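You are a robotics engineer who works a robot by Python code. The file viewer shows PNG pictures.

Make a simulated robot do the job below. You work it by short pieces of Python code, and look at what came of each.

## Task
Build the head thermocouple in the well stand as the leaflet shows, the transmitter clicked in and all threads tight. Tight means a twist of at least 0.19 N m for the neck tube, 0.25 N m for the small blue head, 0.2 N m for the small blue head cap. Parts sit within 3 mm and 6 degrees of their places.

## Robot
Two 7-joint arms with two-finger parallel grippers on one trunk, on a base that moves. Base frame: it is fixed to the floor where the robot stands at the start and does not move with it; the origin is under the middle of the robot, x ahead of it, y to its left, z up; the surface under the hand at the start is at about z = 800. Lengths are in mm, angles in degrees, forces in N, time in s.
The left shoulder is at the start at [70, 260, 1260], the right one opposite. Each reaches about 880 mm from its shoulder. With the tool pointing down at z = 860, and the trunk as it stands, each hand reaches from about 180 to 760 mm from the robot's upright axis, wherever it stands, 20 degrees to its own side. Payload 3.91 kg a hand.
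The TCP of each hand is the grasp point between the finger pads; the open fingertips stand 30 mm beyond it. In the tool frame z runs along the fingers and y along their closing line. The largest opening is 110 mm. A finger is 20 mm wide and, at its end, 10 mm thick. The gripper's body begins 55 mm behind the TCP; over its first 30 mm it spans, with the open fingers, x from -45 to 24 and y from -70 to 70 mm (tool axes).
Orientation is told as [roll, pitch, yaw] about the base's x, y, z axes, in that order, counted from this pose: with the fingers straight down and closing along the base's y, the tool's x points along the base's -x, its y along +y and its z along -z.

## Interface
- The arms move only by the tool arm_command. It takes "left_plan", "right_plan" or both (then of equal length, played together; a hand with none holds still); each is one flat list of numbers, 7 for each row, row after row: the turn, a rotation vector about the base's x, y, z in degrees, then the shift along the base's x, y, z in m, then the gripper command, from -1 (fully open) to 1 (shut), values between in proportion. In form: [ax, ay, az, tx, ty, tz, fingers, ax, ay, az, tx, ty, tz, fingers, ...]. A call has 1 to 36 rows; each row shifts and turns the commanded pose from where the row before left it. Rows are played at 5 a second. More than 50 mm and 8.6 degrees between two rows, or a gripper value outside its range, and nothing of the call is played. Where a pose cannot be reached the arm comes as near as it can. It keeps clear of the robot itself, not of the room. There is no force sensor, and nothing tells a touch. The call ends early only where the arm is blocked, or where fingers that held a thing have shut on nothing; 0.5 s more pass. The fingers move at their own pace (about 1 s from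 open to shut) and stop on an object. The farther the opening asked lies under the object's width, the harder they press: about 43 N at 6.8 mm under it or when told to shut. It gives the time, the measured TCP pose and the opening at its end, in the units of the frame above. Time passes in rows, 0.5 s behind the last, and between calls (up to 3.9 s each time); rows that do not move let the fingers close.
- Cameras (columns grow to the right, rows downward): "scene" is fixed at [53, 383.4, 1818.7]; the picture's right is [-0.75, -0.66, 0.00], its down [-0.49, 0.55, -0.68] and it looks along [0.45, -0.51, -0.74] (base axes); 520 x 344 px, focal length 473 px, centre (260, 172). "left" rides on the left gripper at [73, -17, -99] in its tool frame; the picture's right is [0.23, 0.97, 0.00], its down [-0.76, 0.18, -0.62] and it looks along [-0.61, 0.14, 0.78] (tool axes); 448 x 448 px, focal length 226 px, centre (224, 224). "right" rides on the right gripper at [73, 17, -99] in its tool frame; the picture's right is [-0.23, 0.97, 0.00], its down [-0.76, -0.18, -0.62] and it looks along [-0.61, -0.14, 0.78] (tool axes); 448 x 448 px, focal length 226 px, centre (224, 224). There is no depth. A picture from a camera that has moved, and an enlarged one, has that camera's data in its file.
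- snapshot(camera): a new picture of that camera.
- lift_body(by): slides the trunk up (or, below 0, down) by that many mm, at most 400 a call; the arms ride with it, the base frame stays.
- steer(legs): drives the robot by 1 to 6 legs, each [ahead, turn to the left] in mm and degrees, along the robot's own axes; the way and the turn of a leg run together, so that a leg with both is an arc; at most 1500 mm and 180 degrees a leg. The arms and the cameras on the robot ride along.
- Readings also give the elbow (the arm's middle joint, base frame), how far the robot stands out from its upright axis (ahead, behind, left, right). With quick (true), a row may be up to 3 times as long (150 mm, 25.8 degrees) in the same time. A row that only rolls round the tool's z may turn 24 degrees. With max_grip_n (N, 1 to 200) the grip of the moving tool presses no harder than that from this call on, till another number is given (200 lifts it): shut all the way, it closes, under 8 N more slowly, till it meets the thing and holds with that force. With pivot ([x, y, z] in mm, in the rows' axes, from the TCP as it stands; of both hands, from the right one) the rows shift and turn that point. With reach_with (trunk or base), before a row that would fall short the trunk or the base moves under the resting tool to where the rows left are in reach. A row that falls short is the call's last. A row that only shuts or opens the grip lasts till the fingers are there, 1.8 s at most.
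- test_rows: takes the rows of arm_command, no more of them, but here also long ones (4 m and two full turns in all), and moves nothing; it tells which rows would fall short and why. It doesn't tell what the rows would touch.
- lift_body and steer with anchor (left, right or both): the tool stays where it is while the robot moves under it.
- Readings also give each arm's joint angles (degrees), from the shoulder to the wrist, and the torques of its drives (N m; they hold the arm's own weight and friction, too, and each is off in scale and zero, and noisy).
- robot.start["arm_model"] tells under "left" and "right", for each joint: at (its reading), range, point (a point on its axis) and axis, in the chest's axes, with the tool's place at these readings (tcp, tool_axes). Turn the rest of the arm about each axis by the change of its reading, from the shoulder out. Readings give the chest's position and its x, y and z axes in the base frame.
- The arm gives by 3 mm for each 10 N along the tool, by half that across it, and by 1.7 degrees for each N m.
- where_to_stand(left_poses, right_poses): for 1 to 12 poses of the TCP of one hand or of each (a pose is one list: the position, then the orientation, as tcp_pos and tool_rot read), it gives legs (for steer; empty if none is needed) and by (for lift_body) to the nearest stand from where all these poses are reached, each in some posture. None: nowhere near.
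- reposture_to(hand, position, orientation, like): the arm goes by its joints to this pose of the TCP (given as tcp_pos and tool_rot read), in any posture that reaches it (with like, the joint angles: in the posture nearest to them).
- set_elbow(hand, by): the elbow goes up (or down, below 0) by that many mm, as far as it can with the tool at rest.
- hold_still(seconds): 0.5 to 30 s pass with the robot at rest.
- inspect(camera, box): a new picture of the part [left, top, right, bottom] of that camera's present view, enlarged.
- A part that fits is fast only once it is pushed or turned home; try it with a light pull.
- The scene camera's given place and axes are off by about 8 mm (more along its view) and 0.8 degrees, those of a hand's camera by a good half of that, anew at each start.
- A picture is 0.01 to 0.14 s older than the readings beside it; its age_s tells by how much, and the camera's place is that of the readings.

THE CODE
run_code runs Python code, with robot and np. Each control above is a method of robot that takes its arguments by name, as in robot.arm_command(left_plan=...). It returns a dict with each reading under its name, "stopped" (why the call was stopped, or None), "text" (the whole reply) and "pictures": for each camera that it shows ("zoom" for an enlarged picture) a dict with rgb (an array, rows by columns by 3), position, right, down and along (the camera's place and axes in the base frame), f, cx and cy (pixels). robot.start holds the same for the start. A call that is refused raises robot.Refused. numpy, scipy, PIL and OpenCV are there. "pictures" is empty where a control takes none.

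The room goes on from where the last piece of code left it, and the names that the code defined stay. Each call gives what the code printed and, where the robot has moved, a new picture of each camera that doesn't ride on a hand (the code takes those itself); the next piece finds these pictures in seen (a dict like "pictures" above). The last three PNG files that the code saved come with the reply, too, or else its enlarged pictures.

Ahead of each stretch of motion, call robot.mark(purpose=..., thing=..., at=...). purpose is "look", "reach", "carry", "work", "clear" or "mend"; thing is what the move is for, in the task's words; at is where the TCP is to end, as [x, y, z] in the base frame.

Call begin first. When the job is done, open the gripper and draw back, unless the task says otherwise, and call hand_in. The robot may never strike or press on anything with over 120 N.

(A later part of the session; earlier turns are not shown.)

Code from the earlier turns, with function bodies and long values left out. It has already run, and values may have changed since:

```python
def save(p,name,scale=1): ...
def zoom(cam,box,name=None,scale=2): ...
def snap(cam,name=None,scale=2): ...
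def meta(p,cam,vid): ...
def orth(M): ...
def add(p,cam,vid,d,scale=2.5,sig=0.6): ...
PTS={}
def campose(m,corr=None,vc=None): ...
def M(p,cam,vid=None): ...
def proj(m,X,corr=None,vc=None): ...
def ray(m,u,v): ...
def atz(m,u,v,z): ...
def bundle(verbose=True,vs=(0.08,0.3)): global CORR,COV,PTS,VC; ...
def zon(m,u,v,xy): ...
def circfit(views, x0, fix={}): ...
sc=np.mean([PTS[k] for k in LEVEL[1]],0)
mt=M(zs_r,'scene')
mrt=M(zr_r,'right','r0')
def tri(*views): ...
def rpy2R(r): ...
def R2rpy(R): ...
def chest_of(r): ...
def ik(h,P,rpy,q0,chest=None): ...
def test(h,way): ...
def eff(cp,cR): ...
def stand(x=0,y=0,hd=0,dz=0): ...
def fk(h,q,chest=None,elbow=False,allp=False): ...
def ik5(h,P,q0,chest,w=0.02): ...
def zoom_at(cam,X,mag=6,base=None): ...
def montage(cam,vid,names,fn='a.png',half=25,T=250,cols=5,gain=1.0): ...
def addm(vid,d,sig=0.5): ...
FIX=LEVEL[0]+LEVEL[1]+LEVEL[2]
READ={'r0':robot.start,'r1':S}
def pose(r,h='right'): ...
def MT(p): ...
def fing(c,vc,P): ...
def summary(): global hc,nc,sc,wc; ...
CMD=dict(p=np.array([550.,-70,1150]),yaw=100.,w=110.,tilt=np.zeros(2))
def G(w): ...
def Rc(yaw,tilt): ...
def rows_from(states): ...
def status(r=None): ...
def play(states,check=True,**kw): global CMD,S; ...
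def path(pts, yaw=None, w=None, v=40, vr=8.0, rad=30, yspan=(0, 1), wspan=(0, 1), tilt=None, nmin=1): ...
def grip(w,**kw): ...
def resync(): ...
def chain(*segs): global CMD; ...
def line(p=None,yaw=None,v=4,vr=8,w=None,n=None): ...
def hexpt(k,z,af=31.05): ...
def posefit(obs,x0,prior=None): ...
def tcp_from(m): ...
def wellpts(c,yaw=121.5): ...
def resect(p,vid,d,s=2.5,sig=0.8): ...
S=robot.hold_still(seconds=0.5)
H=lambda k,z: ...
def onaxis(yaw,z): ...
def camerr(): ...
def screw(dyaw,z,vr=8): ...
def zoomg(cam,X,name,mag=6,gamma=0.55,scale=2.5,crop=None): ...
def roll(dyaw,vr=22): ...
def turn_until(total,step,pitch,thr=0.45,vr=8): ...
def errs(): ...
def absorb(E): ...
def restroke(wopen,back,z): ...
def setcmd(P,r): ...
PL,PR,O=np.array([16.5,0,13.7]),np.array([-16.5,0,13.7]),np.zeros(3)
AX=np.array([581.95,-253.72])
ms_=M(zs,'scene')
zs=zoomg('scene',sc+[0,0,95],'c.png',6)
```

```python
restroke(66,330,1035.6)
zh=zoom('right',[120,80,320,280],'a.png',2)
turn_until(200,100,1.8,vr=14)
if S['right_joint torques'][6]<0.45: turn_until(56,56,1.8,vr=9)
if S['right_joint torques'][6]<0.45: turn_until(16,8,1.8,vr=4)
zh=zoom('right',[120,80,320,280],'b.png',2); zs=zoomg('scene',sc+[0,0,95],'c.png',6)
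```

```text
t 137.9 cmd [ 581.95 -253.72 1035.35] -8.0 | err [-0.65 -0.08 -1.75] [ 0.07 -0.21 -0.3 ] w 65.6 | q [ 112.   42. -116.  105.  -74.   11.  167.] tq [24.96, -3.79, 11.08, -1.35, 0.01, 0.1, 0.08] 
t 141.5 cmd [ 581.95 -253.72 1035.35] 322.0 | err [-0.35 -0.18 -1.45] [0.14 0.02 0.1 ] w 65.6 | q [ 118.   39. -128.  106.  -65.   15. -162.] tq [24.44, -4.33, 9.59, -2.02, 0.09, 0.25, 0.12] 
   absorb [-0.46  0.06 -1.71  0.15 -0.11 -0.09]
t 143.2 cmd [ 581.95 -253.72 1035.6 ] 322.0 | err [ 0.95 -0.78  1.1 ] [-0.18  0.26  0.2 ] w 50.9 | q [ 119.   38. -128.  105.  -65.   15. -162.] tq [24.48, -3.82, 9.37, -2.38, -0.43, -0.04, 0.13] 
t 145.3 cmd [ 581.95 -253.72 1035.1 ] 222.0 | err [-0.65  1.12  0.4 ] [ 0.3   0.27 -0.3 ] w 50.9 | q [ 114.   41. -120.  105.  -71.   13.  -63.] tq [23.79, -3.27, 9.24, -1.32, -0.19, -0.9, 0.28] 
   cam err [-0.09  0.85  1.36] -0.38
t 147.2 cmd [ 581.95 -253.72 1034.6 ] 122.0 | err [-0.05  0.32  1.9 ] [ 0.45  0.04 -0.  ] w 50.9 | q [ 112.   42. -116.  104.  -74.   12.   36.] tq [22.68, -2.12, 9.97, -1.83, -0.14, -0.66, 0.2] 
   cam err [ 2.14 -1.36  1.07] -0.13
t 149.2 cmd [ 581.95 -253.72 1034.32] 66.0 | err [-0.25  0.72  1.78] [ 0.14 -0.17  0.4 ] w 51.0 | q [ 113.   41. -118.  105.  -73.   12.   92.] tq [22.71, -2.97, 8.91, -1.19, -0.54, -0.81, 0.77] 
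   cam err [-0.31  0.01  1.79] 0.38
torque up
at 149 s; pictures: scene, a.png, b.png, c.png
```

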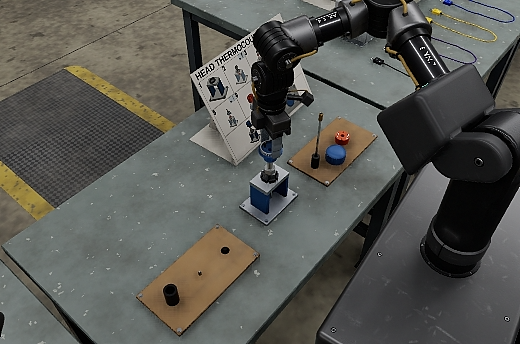

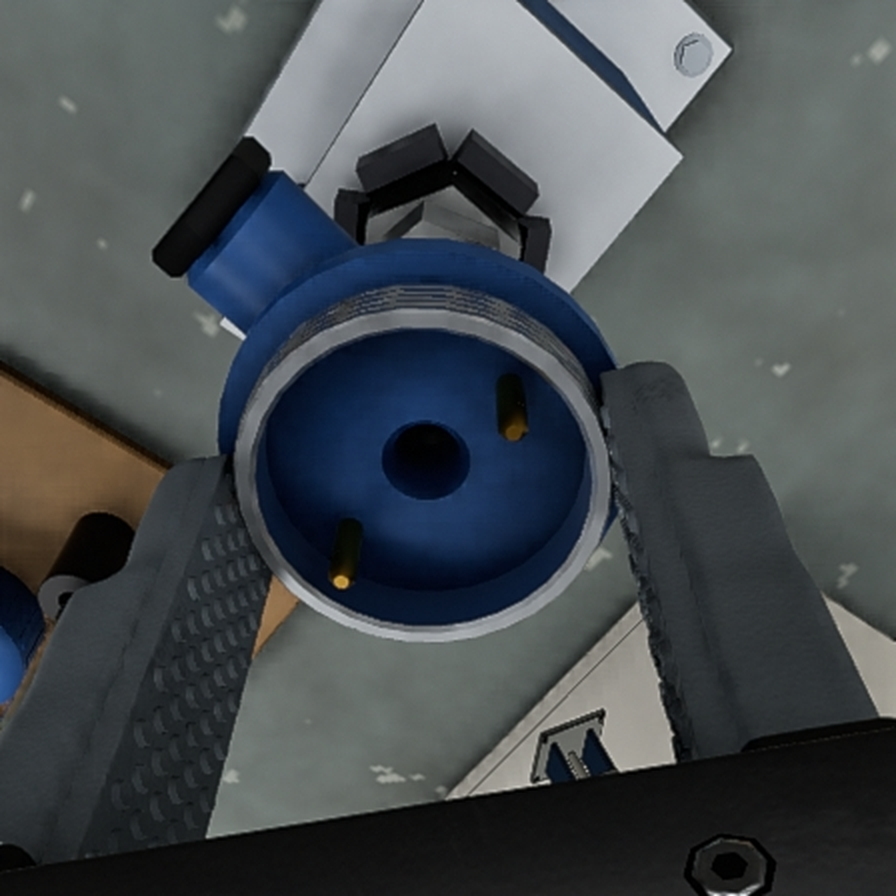

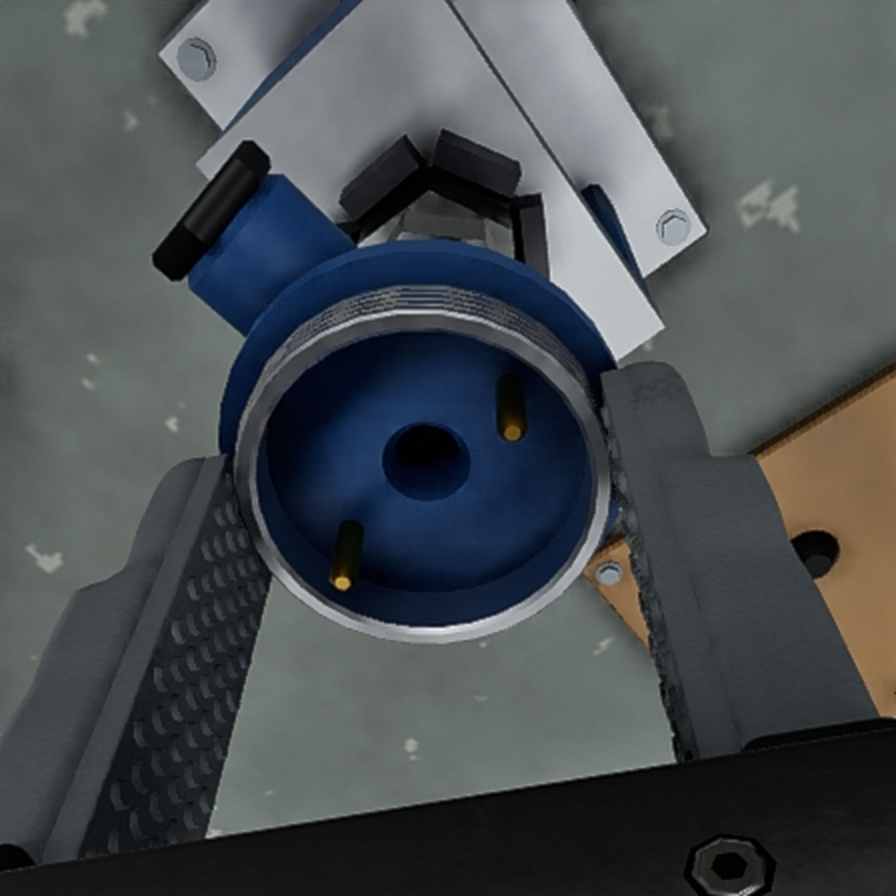

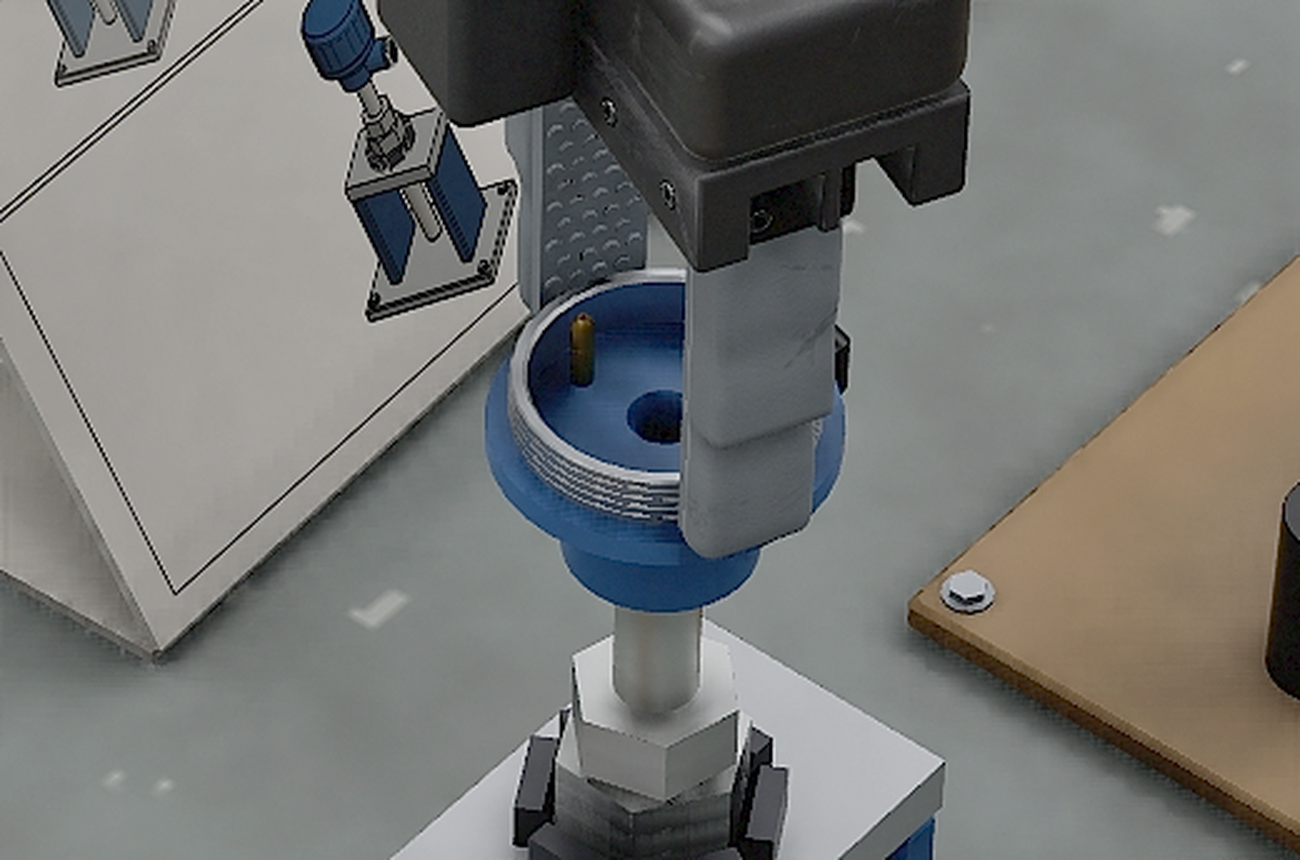

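```python
play(screw(-1.5,CMD['p'][2]-0.6,1.5)); camerr()
zh=zoom('right',[120,80,320,280],'b.png',2); zs=zoomg('scene',sc+[0,0,95],'c.png',6)
```

```text
t 149.7 cmd [ 581.95 -253.72 1033.72] 64.5 | err [-0.35  0.42  2.28] [ 0.31 -0.04  0.6 ] w 51.3 | q [ 113.   41. -118.  105.  -73.   12.   93.] tq [22.52, -2.49, 9.55, -1.88, -0.28, -0.64, 0.66] 
   cam err [-0.42 -1.12  1.81] 0.48
at 150 s; pictures: scene, b.png, c.png
```

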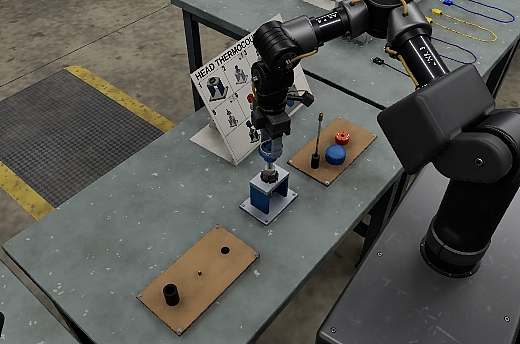

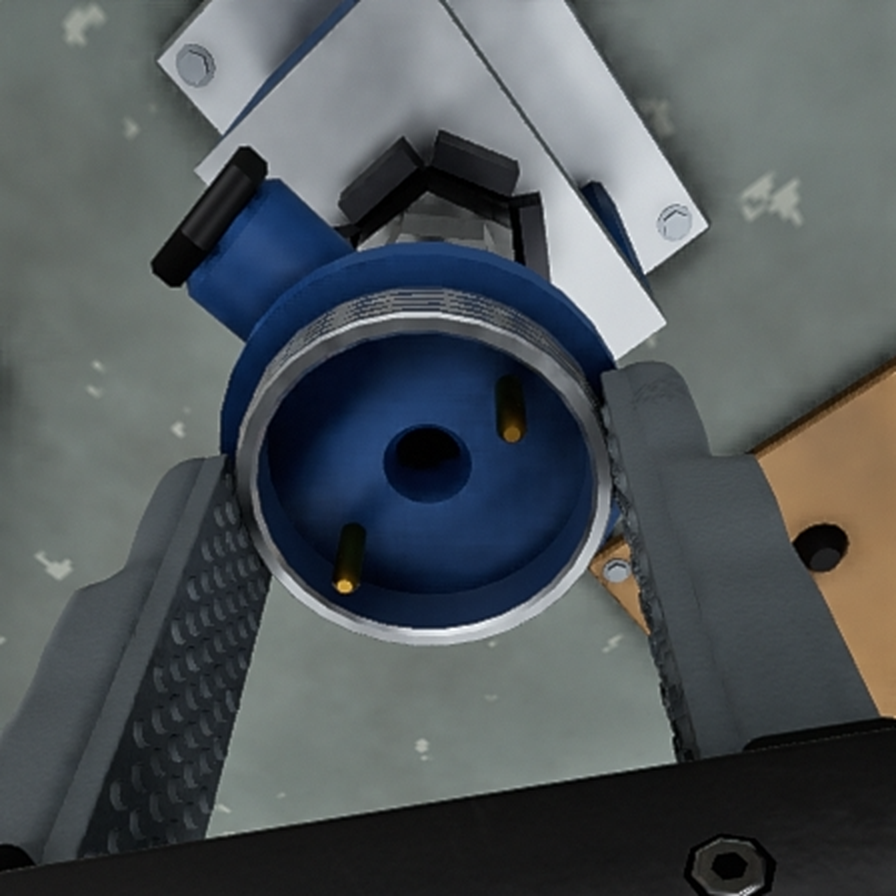

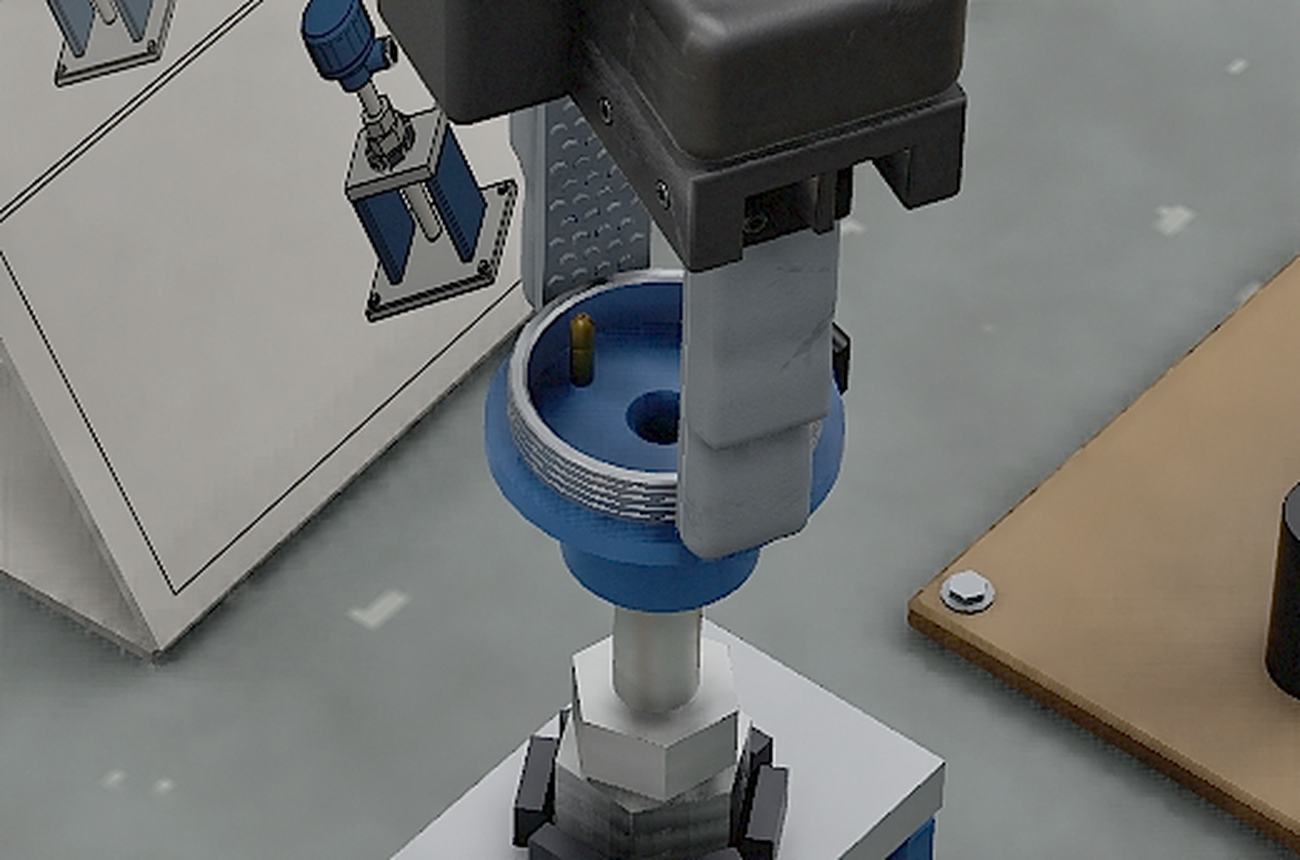

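```python
robot.mark(purpose='clear',thing='small blue head',at=[AX[0],AX[1],1110])
play([dict(CMD,w=64,p=CMD['p']+[0,0,2])],check=False)
S=robot.lift_body(by=75); print(S['text'])
READ['r10']=S
zh=zoom_at('right',np.array([*AX,1008]),3.5); save(zh,'b.png',2.5); zs=zoomg('scene',sc+[0,0,95],'c.png',6)
montage('right','r10',FIX,half=50)
```

```text
t 151.1 cmd [ 581.95 -253.72 1035.72] 64.5 | err [ 1.15 -0.38 -0.12] [-0.04 -0.54 -0.1 ] w 64.1 | q [ 113.   41. -118.  105.  -73.   12.   94.] tq [23.96, -3.71, 11.53, -1.7, -0.01, 0.06, 0.15] 
clock: 152.6
left_tcp_pos: [374.8, 480.7, 1265.0]
left_tool_rot: [0.3, -0.2, 6.2]
left_grip_width: 110.1
left_joint angles: [-15.7, 132.6, 22.4, 121.4, -66.1, 33.1, 142.7]
left_joint torques: [11.42, 11.0, 6.19, -5.03, 0.05, -0.07, -0.04]
left_elbow: [102.1, 545.7, 1580.4]
right_tcp_pos: [583.1, -253.9, 1110.5]
right_tool_rot: [-0.5, -0.2, 64.4]
right_grip_width: 64.1
right_joint angles: [113.8, 41.2, -118.9, 105.6, -72.3, 12.0, 94.7]
right_joint torques: [24.95, -3.25, 11.08, -1.66, -0.05, 0.16, 0.15]
right_elbow: [409.0, -441.3, 1439.3]
trunk travel left (down, up): [-845.0, 95.0]
robot x, y, heading: [1.0, -0.0, 7.2]
stands out: [607.0, 283.0, 614.0, 569.0]
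chest position: [31.6, 2.8, 1337.9]
chest axes: [[0.9922, 0.1222, -0.0239], [-0.1222, 0.9925, 0.0003], [0.0238, 0.0026, 0.9997]]
at 153 s; pictures: scene, b.png, c.png, a.png
```

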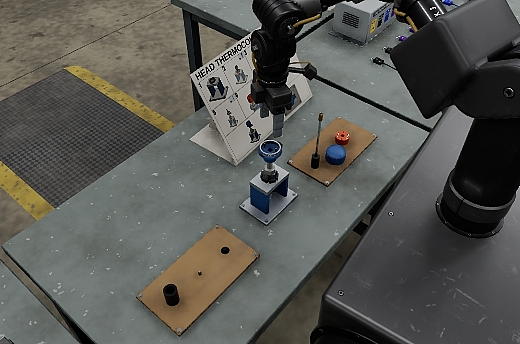

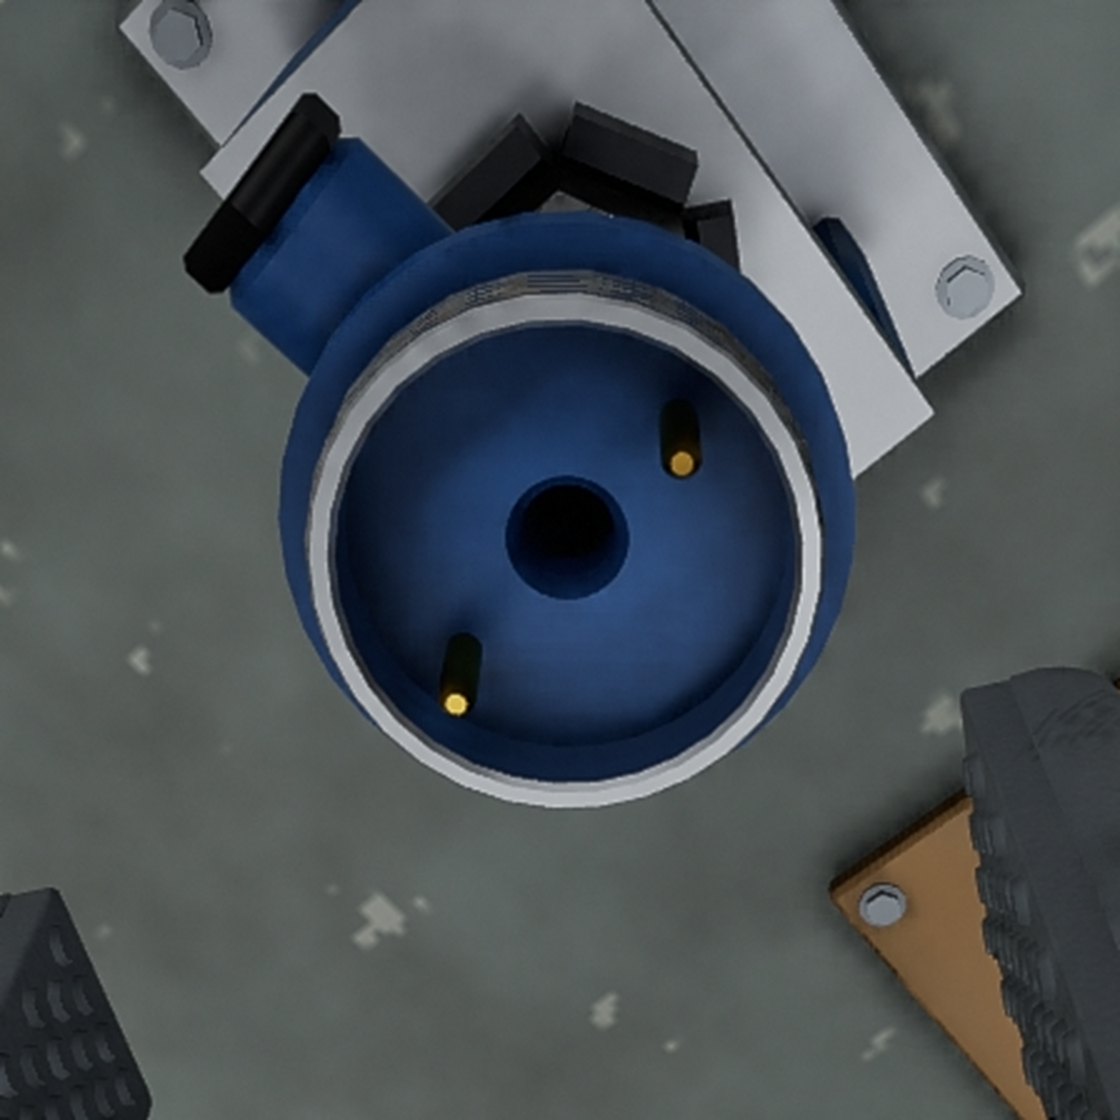

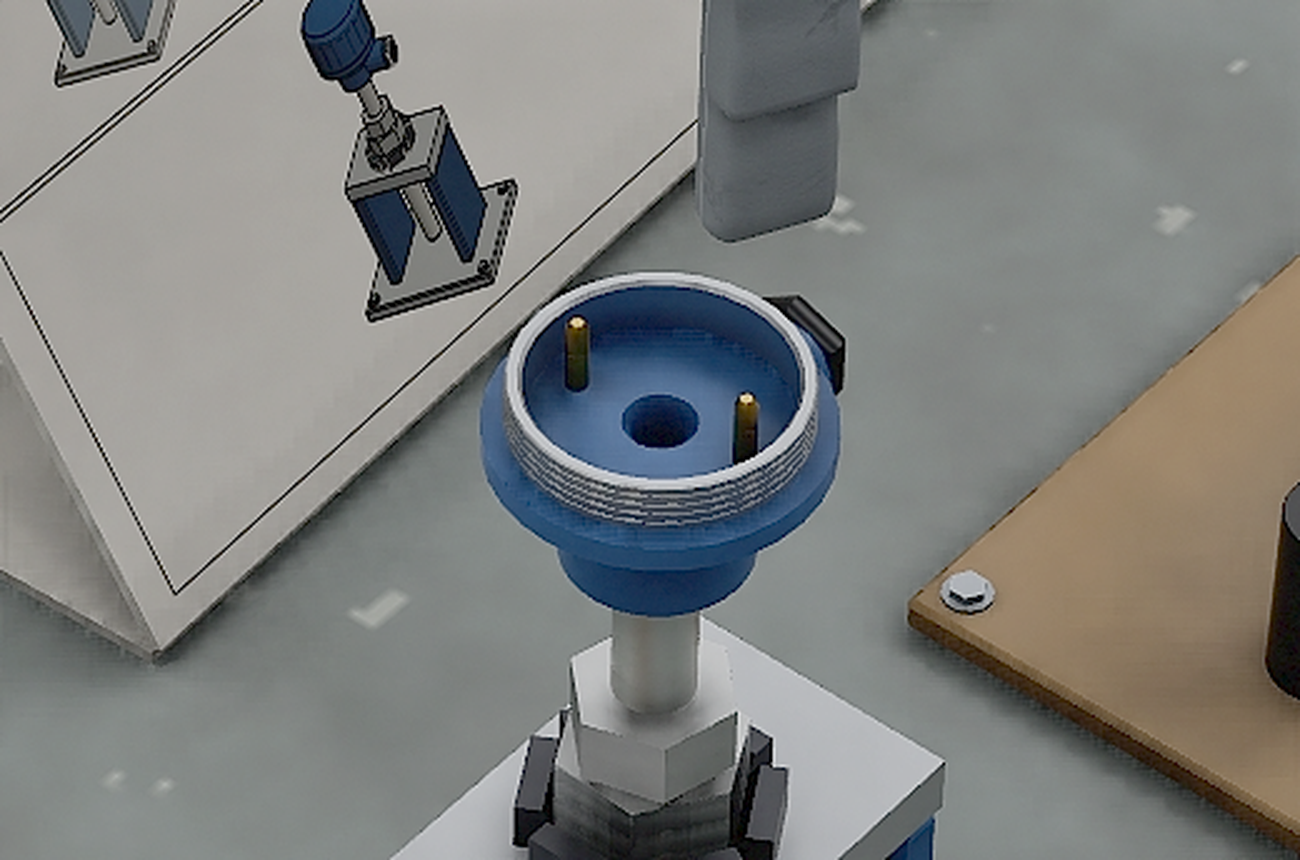

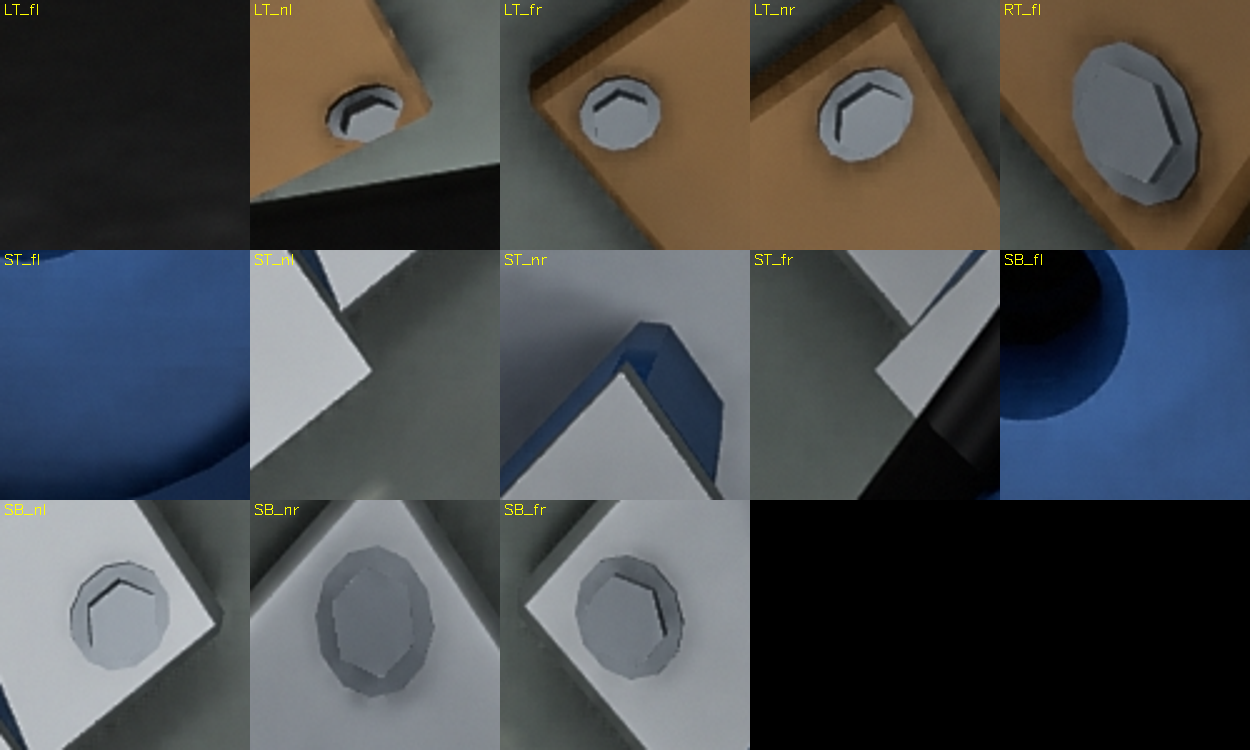

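```python
addm('r10',dict(LT_nl=(372,122),LT_fr=(621,119),LT_nr=(870,120),RT_fl=(1128,123),ST_nl=(372,370),ST_nr=(622,371),ST_fr=(875,370),SB_nl=(123,620),SB_nr=(374,621),SB_fr=(625,620)),sig=0.7)
bundle(False,(0.12,0.6)); summary()
mh_=M(zh,'right','r10'); ms_=M(zs,'scene'); P,r=tcp_from(mh_); print(P,r)
ob=[(mh_,PL,456,704,2.5),(mh_,PR,682,463,2.5),(mh_,O,567,538,2.5),(ms_,PL,577,322,2.5),(ms_,PR,747,398,2.5),(ms_,O,660,421,2.5)]
xh,e=posefit(ob,[582,-254,1003,0,0,2],np.array([99,99,99,.5,.5,99])); print('head',xh,e)
print('hole',circfit([(mh_,[(505,538),(629,538),(567,475),(567,600)],2.5)],[582,-254,1003,6],{2:xh[2]}))
print(PTS['ins'],PTS['insh'],PTS['tc'],PTS['th1']-PTS['th2'])
print('sleeve bottom',circfit([(mt,[(469,156),(494,173),(520,160)],2.5)],[565,-445,990,5.5],{0:PTS['ins'][0],1:PTS['ins'][1]}))
print('cap top',circfit([(mt,[(566,560),(825,570),(697,654)],2.5),(mrt,[(414,360),(752,405),(560,211),(610,559)],2.5)],[540,-520,835,28]))
print('tx hole',circfit([(mrt,[(229,633),(295,641),(257,605),(268,670)],2.5)],[568,-590,828,6],{2:PTS['tc'][2]}))
setcmd(P,r)
```

```text
scene [  0.4   -0.01  -0.17   1.66   7.4  -12.79] +- [0.07 0.08 0.07 1.62 1.51 1.59]
left [ 0.2  -0.19 -0.13 -2.26  2.03  1.37] +- [0.15 0.15 0.15 1.39 1.32 1.43]
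right [0.02 0.28 0.03 4.64 2.27 3.14] +- [0.05 0.07 0.07 0.23 0.24 0.53]
l0 [-0.03  0.02 -0.    0.09 -0.07  0.03]
r0 [ 0.06 -0.05  0.05 -0.18 -0.01  0.51]
r1 [ 0.05  0.05 -0.05  0.14  0.78 -0.14]
r10 [ 0.02 -0.04  0.01 -0.23  0.09  0.8 ]
r2 [ 0.04  0.03 -0.02  0.01 -0.8  -0.3 ]
r3 [ 0.04 -0.08  0.02  0.08  0.46  0.76]
r4 [-0.08  0.01 -0.04 -0.04 -0.3  -0.66]
r6 [-0.04 -0.06 -0.05 -0.21 -0.66 -0.01]
r7 [-0.02 -0.04  0.01  0.11 -0.34  0.1 ]
r8 [ 0.03 -0.    0.09  0.1   0.37 -0.64]
r9 [ 0.06 -0.05  0.02  0.18  0.38 -0.32]
rms 0.39140988987219805 [(np.float64(1.8), 'l0', 'n5'), (np.float64(1.0), 'r0', 'SB_fr'), (np.float64(0.9), 'r6', 'n5'), (np.float64(0.9), 's', 'pinR'), (np.float64(0.9), 's', 'n0')]
neck [553.93  35.7  833.39] well [551.47 125.72 914.72] head [556.39 -54.44 836.6 ] stand [ 581.78 -253.8   903.65] bolt [616.25 168.47 810.26]
w 13.619639906547015 31.05131232103026
n 31.471819269126016 26.995116431832013
stand yaw 1.5617664887602132 91.9223064610357
[ 582.84 -254.68 1111.19] [-0.46 -0.21 64.49]
head [ 581.8  -253.85 1003.53   -0.04    0.07    8.5 ] 0.6019676484718275
hole (array([ 581.74, -253.9 , 1003.53,    6.46]), np.float64(0.01706907398441082))
[ 566.76 -443.84 1009.33] [ 566.73 -443.86  850.44] [ 571.04 -589.47  828.68] [ 14.91 -29.53  -0.01]
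sleeve bottom (array([ 566.76, -443.84,  987.07,    5.38]), np.float64(0.09698932621294887))
cap top (array([ 540.6 , -510.64,  835.34,   29.74]), np.float64(0.2657344087154634))
tx hole (array([ 571.26, -589.48,  828.68,    6.27]), np.float64(0.10256650170661086))
   cmd shift [ 0.89 -0.96 75.47] [-0.01 -0.51] -0.01
at 153 s; pictures: none, as the robot has not moved
```

```python
ic=PTS['ins'].copy()
robot.mark(purpose='reach',thing='measuring insert',at=[ic[0],ic[1],1025.3])
play(chain(lambda:path([[ic[0],ic[1],1085],[ic[0],ic[1],1047]],yaw=20,w=32,rad=30,yspan=(0,.85),wspan=(0,.6),v=32,tilt=[0,0]),lambda:line(n=1))); camerr()
zh=zoom('right',[120,50,320,250],'b.png',2.5)
montage('right','r11',FIX+['ins'],half=60)
```

```text
t 155.1 cmd [ 566.76 -443.84 1047.  ] 20.0 | err [-0.86  0.04 -1.6 ] [0.28 0.1  0.2 ] w 32.3 | q [ 109.   63. -123.   95.  -72.    7.  108.] tq [20.37, -4.12, 10.81, -0.7, 0.03, 0.05, 0.19] 
   cam err [-1.01  0.03 -1.55] 0.08
at 155 s; pictures: scene, b.png, a.png
```

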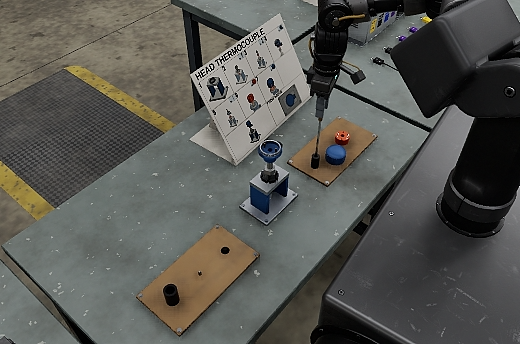

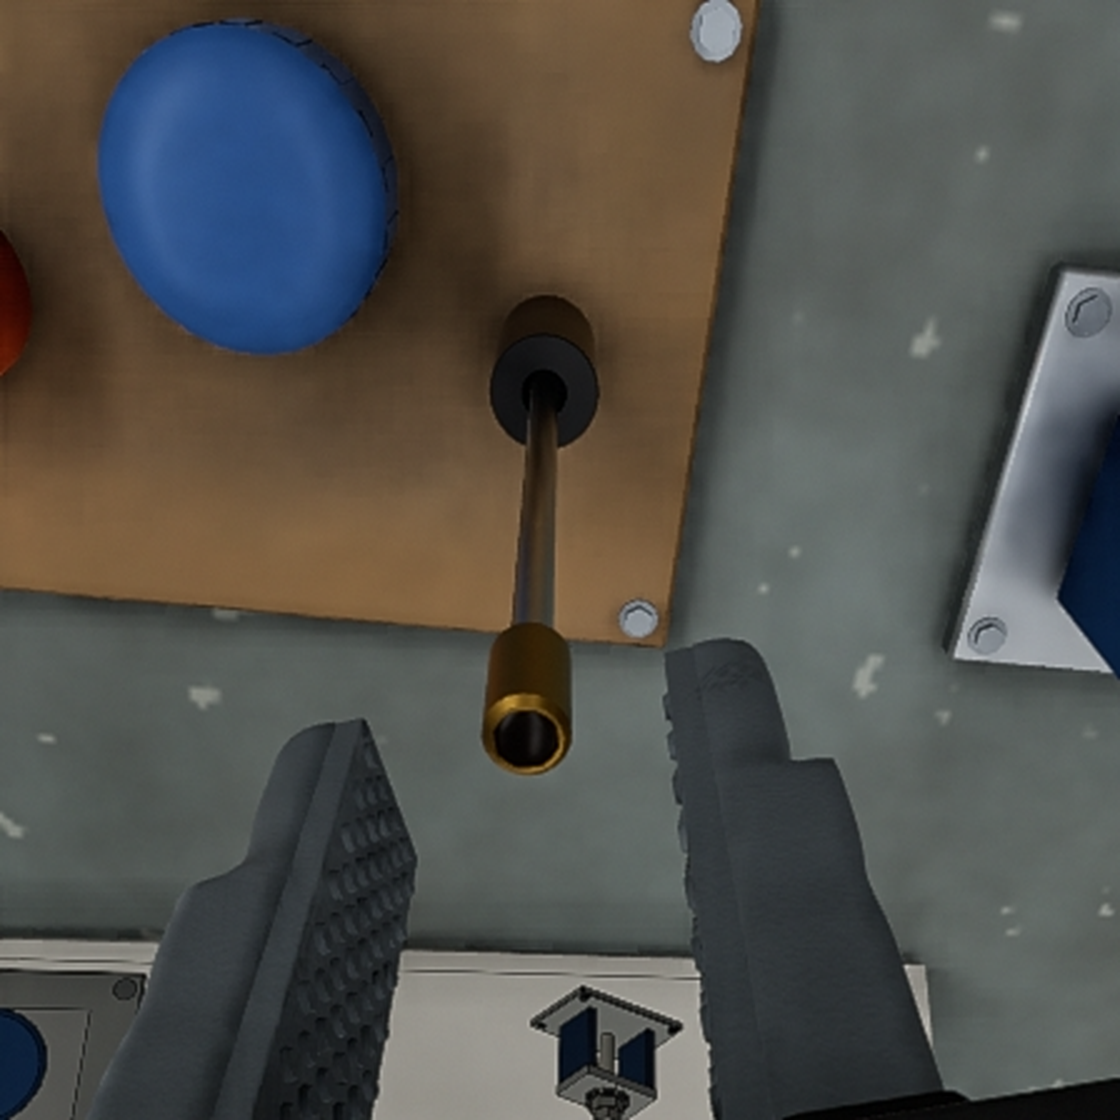

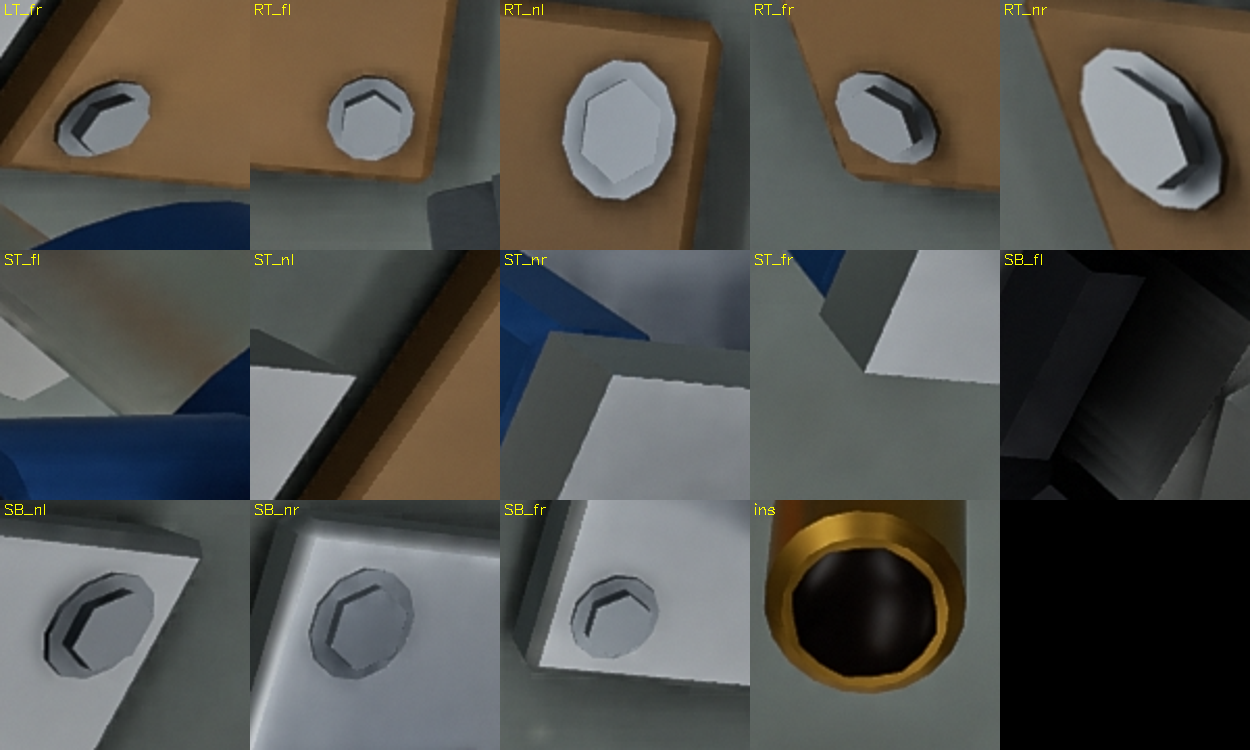

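```python
addm('r11',dict(LT_fr=(114,126),RT_fl=(373,124),RT_nl=(622,131),RT_fr=(883,123),RT_nr=(1135,128),ST_nl=(356,377),ST_nr=(612,376),ST_fr=(865,372),SB_nl=(111,630),SB_nr=(369,627),SB_fr=(620,624),ins=(864,613)),sig=0.8)
bundle(False,(0.12,0.6)); summary(); ic=PTS['ins'].copy(); print(ic,PTS['insh'])
mh_=M(zh,'right','r11'); P,r=tcp_from(mh_); setcmd(P,r); m_cap=mh_
play(chain(lambda:path([[ic[0],ic[1],1025.0]],v=8,w=20,tilt=[0,0],yaw=20))); camerr()
grip(0,max_grip_n=25); camerr()
zh0=zoom('right',[170,90,280,200],'a.png',2)
robot.mark(purpose='carry',thing='measuring insert',at=[581.8,-253.9,1040])
play(line([*CMD['p'][:2],1075],v=5)); camerr()
zh=zoom('right',[170,90,280,200],'b.png',2); zs=zoomg('scene',PTS['insh']+[0,0,100],'c.png',3,scale=2)
```

```text
scene [  0.42  -0.01  -0.16   1.4    7.94 -12.38] +- [0.07 0.07 0.07 1.55 1.46 1.53]
left [ 0.2  -0.19 -0.13 -2.32  1.96  1.51] +- [0.15 0.15 0.15 1.38 1.31 1.41]
right [0.01 0.29 0.03 4.61 2.27 3.05] +- [0.05 0.06 0.07 0.23 0.24 0.52]
l0 [-0.03  0.02 -0.    0.09 -0.07  0.03]
r0 [ 0.08 -0.07  0.05 -0.28 -0.21  0.34]
r1 [ 0.06  0.05 -0.06  0.21  0.77 -0.23]
r10 [ 0.02 -0.04  0.01 -0.16  0.09  0.65]
r11 [-0.01  0.03  0.05 -0.19  0.17  1.26]
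r2 [ 0.04  0.02 -0.02 -0.   -0.72 -0.39]
r3 [ 0.04 -0.08  0.01  0.04  0.51  0.71]
r4 [-0.06  0.02 -0.05  0.04 -0.32 -0.83]
r6 [-0.03 -0.07 -0.05 -0.26 -0.69 -0.06]
r7 [-0.02 -0.03  0.01  0.19 -0.31 -0.01]
r8 [ 0.04 -0.    0.09  0.1   0.35 -0.71]
r9 [ 0.07 -0.03  0.02  0.28  0.36 -0.47]
rms 0.4086193848442291 [(np.float64(1.8), 'l0', 'n5'), (np.float64(1.0), 'r0', 'SB_fr'), (np.float64(1.0), 'r6', 'n5'), (np.float64(0.9), 's', 'n0'), (np.float64(0.9), 's', 'pinR')]
neck [553.95  35.73 833.42] well [551.48 125.74 914.73] head [556.42 -54.39 836.61] stand [ 581.83 -253.77  903.51] bolt [616.25 168.47 810.32]
w 13.620863146971729 31.04892980023187
n 31.47715660723219 26.991127331055925
stand yaw 1.5618365337452218 91.95198406396945
[ 567.06 -444.24 1008.39] [ 566.79 -443.88  850.28]
   cmd shift [-1.26  0.24 -0.33] [0.36 0.1 ] 0.13
t 156.5 cmd [ 567.06 -444.24 1025.  ] 20.0 | err [1.84 0.64 0.5 ] [-0.15 -0.16 -0.1 ] w 21.4 | q [ 106.   62. -123.   94.  -70.    5.  108.] tq [20.66, -3.74, 10.66, -0.38, 0.03, 0.1, 0.27] 
   cam err [ 1.33  0.29 -0.68] -0.18
t 157.6 cmd [ 567.06 -444.24 1025.  ] 20.0 | err [ 2.94  1.34 -0.1 ] [-0.26  0.12  0.  ] w 9.8 | q [ 106.   62. -123.   94.  -70.    5.  108.] tq [20.4, -3.75, 10.84, -1.18, 0.13, -0.09, 0.09] 
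   cam err [0.12 0.71 0.4 ] 0.0
t 160.1 cmd [ 567.06 -444.24 1075.  ] 20.0 | err [0.34 0.94 1.  ] [-0.26  0.12  0.1 ] w 9.8 | q [ 113.   62. -123.   96.  -76.    8.  109.] tq [20.07, -5.83, 11.22, -1.32, -0.02, 0.06, 0.12] 
   cam err [0.02 2.29 1.28] 0.04
at 160 s; pictures: scene, a.png, b.png, c.png
```

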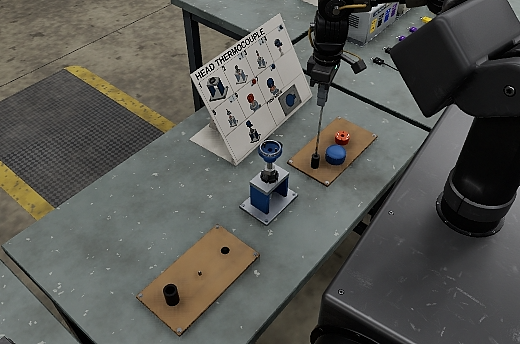

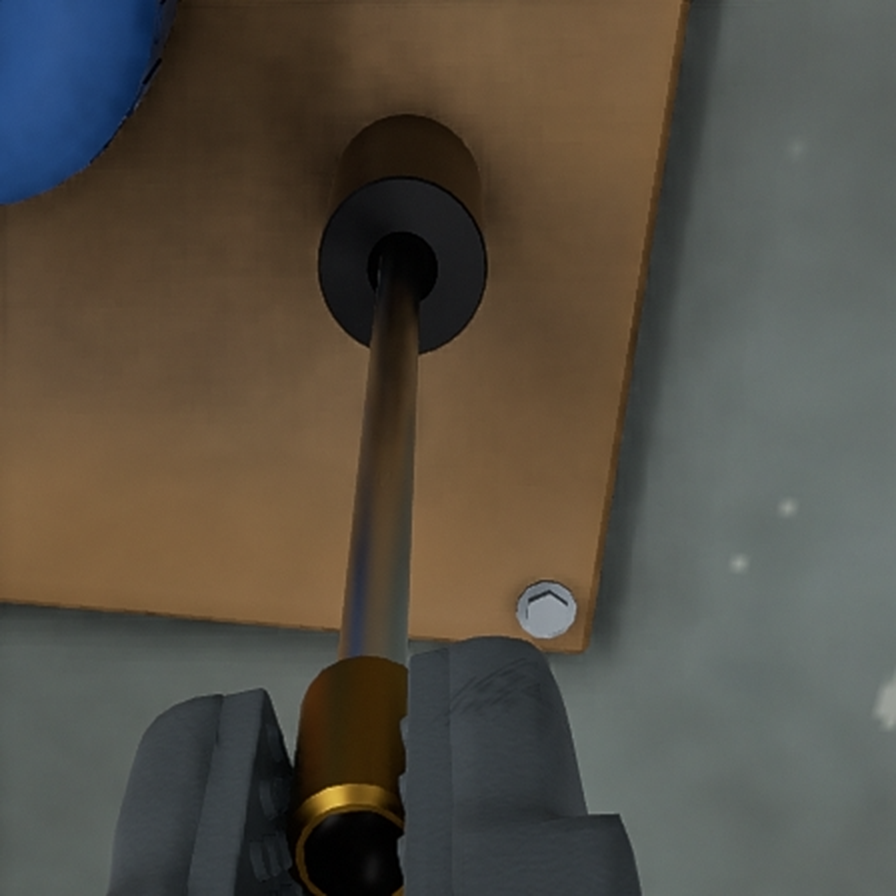

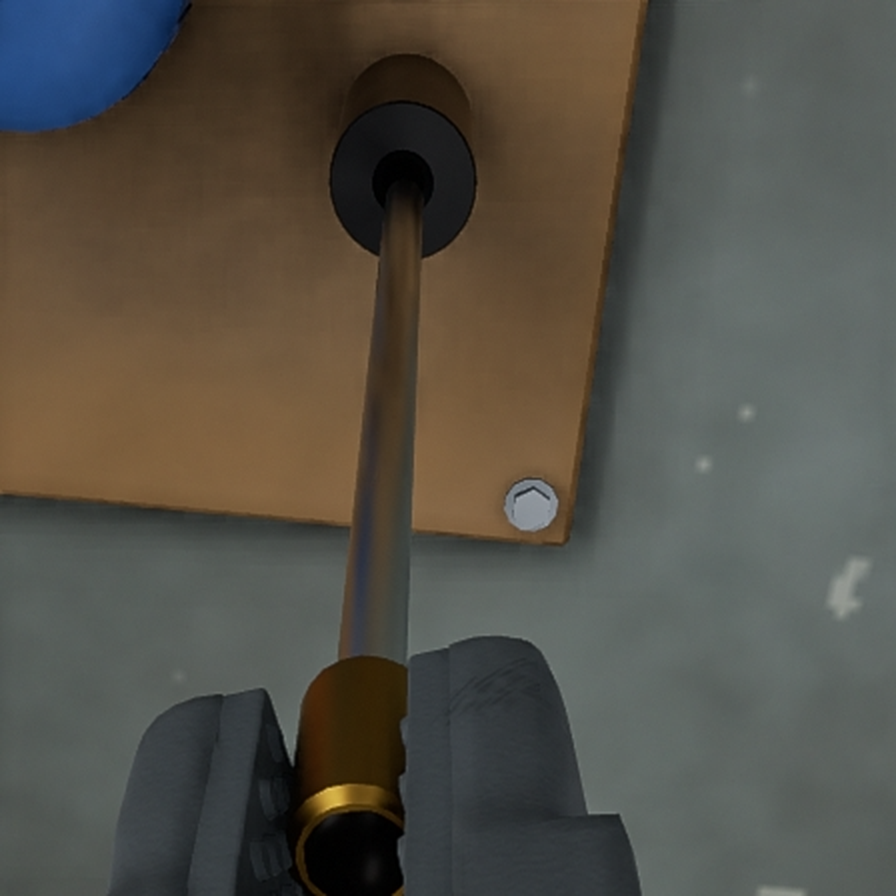

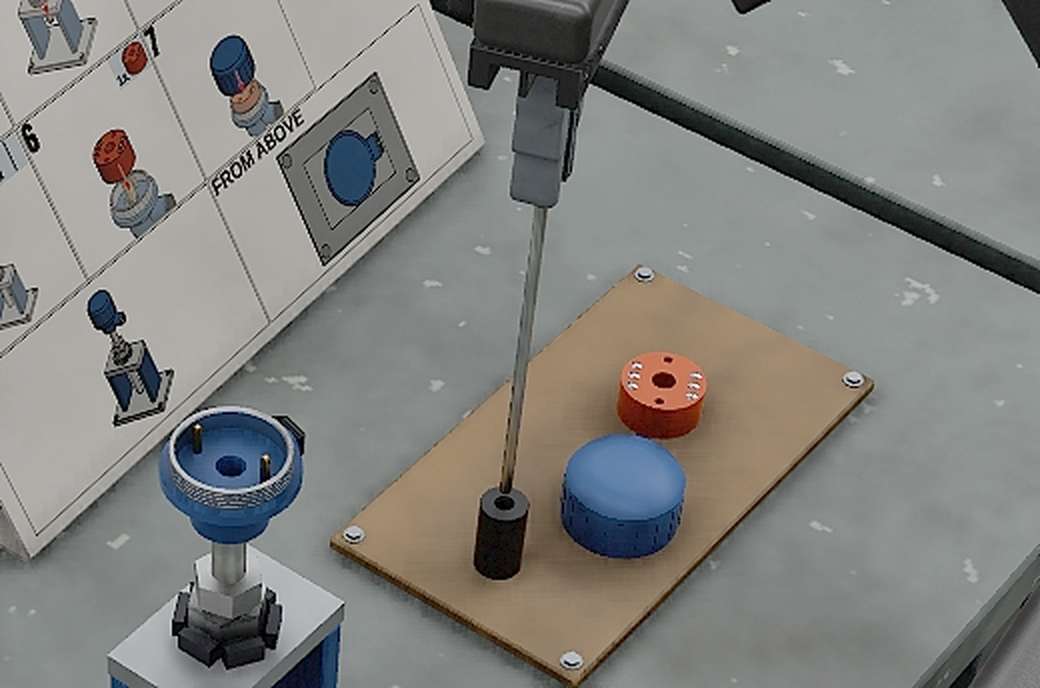

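```python
AX=np.array([581.82,-253.83]); CMD['p']=CMD['p']+[0.6,0.9,0.6]
play(chain(lambda:path([[572,-375,1250],[AX[0],AX[1],1250],[AX[0],AX[1],1228]],rad=50,v=32),lambda:line(n=1))); camerr()
zh=zoom_at('right',np.array([*AX,1012]),4); save(zh,'b.png',2.5); zs=zoomg('scene',sc+[0,0,130],'c.png',6)
zs2=zoomg('scene',sc+[0,0,210],'a.png',3)
```

```text
t 163.1 cmd [ 581.82 -253.83 1228.  ] 20.0 | err [-0.22  0.33  0.3 ] [-0.13  0.06 -0.4 ] w 9.8 | q [ 131.   38. -124.  103.  -76.   28.  137.] tq [24.13, -4.79, 10.28, -2.7, 0.12, 0.14, 0.11] 
   cam err [ 1.34 -0.24 -0.32] -0.39
at 163 s; pictures: scene, b.png, c.png, a.png
```

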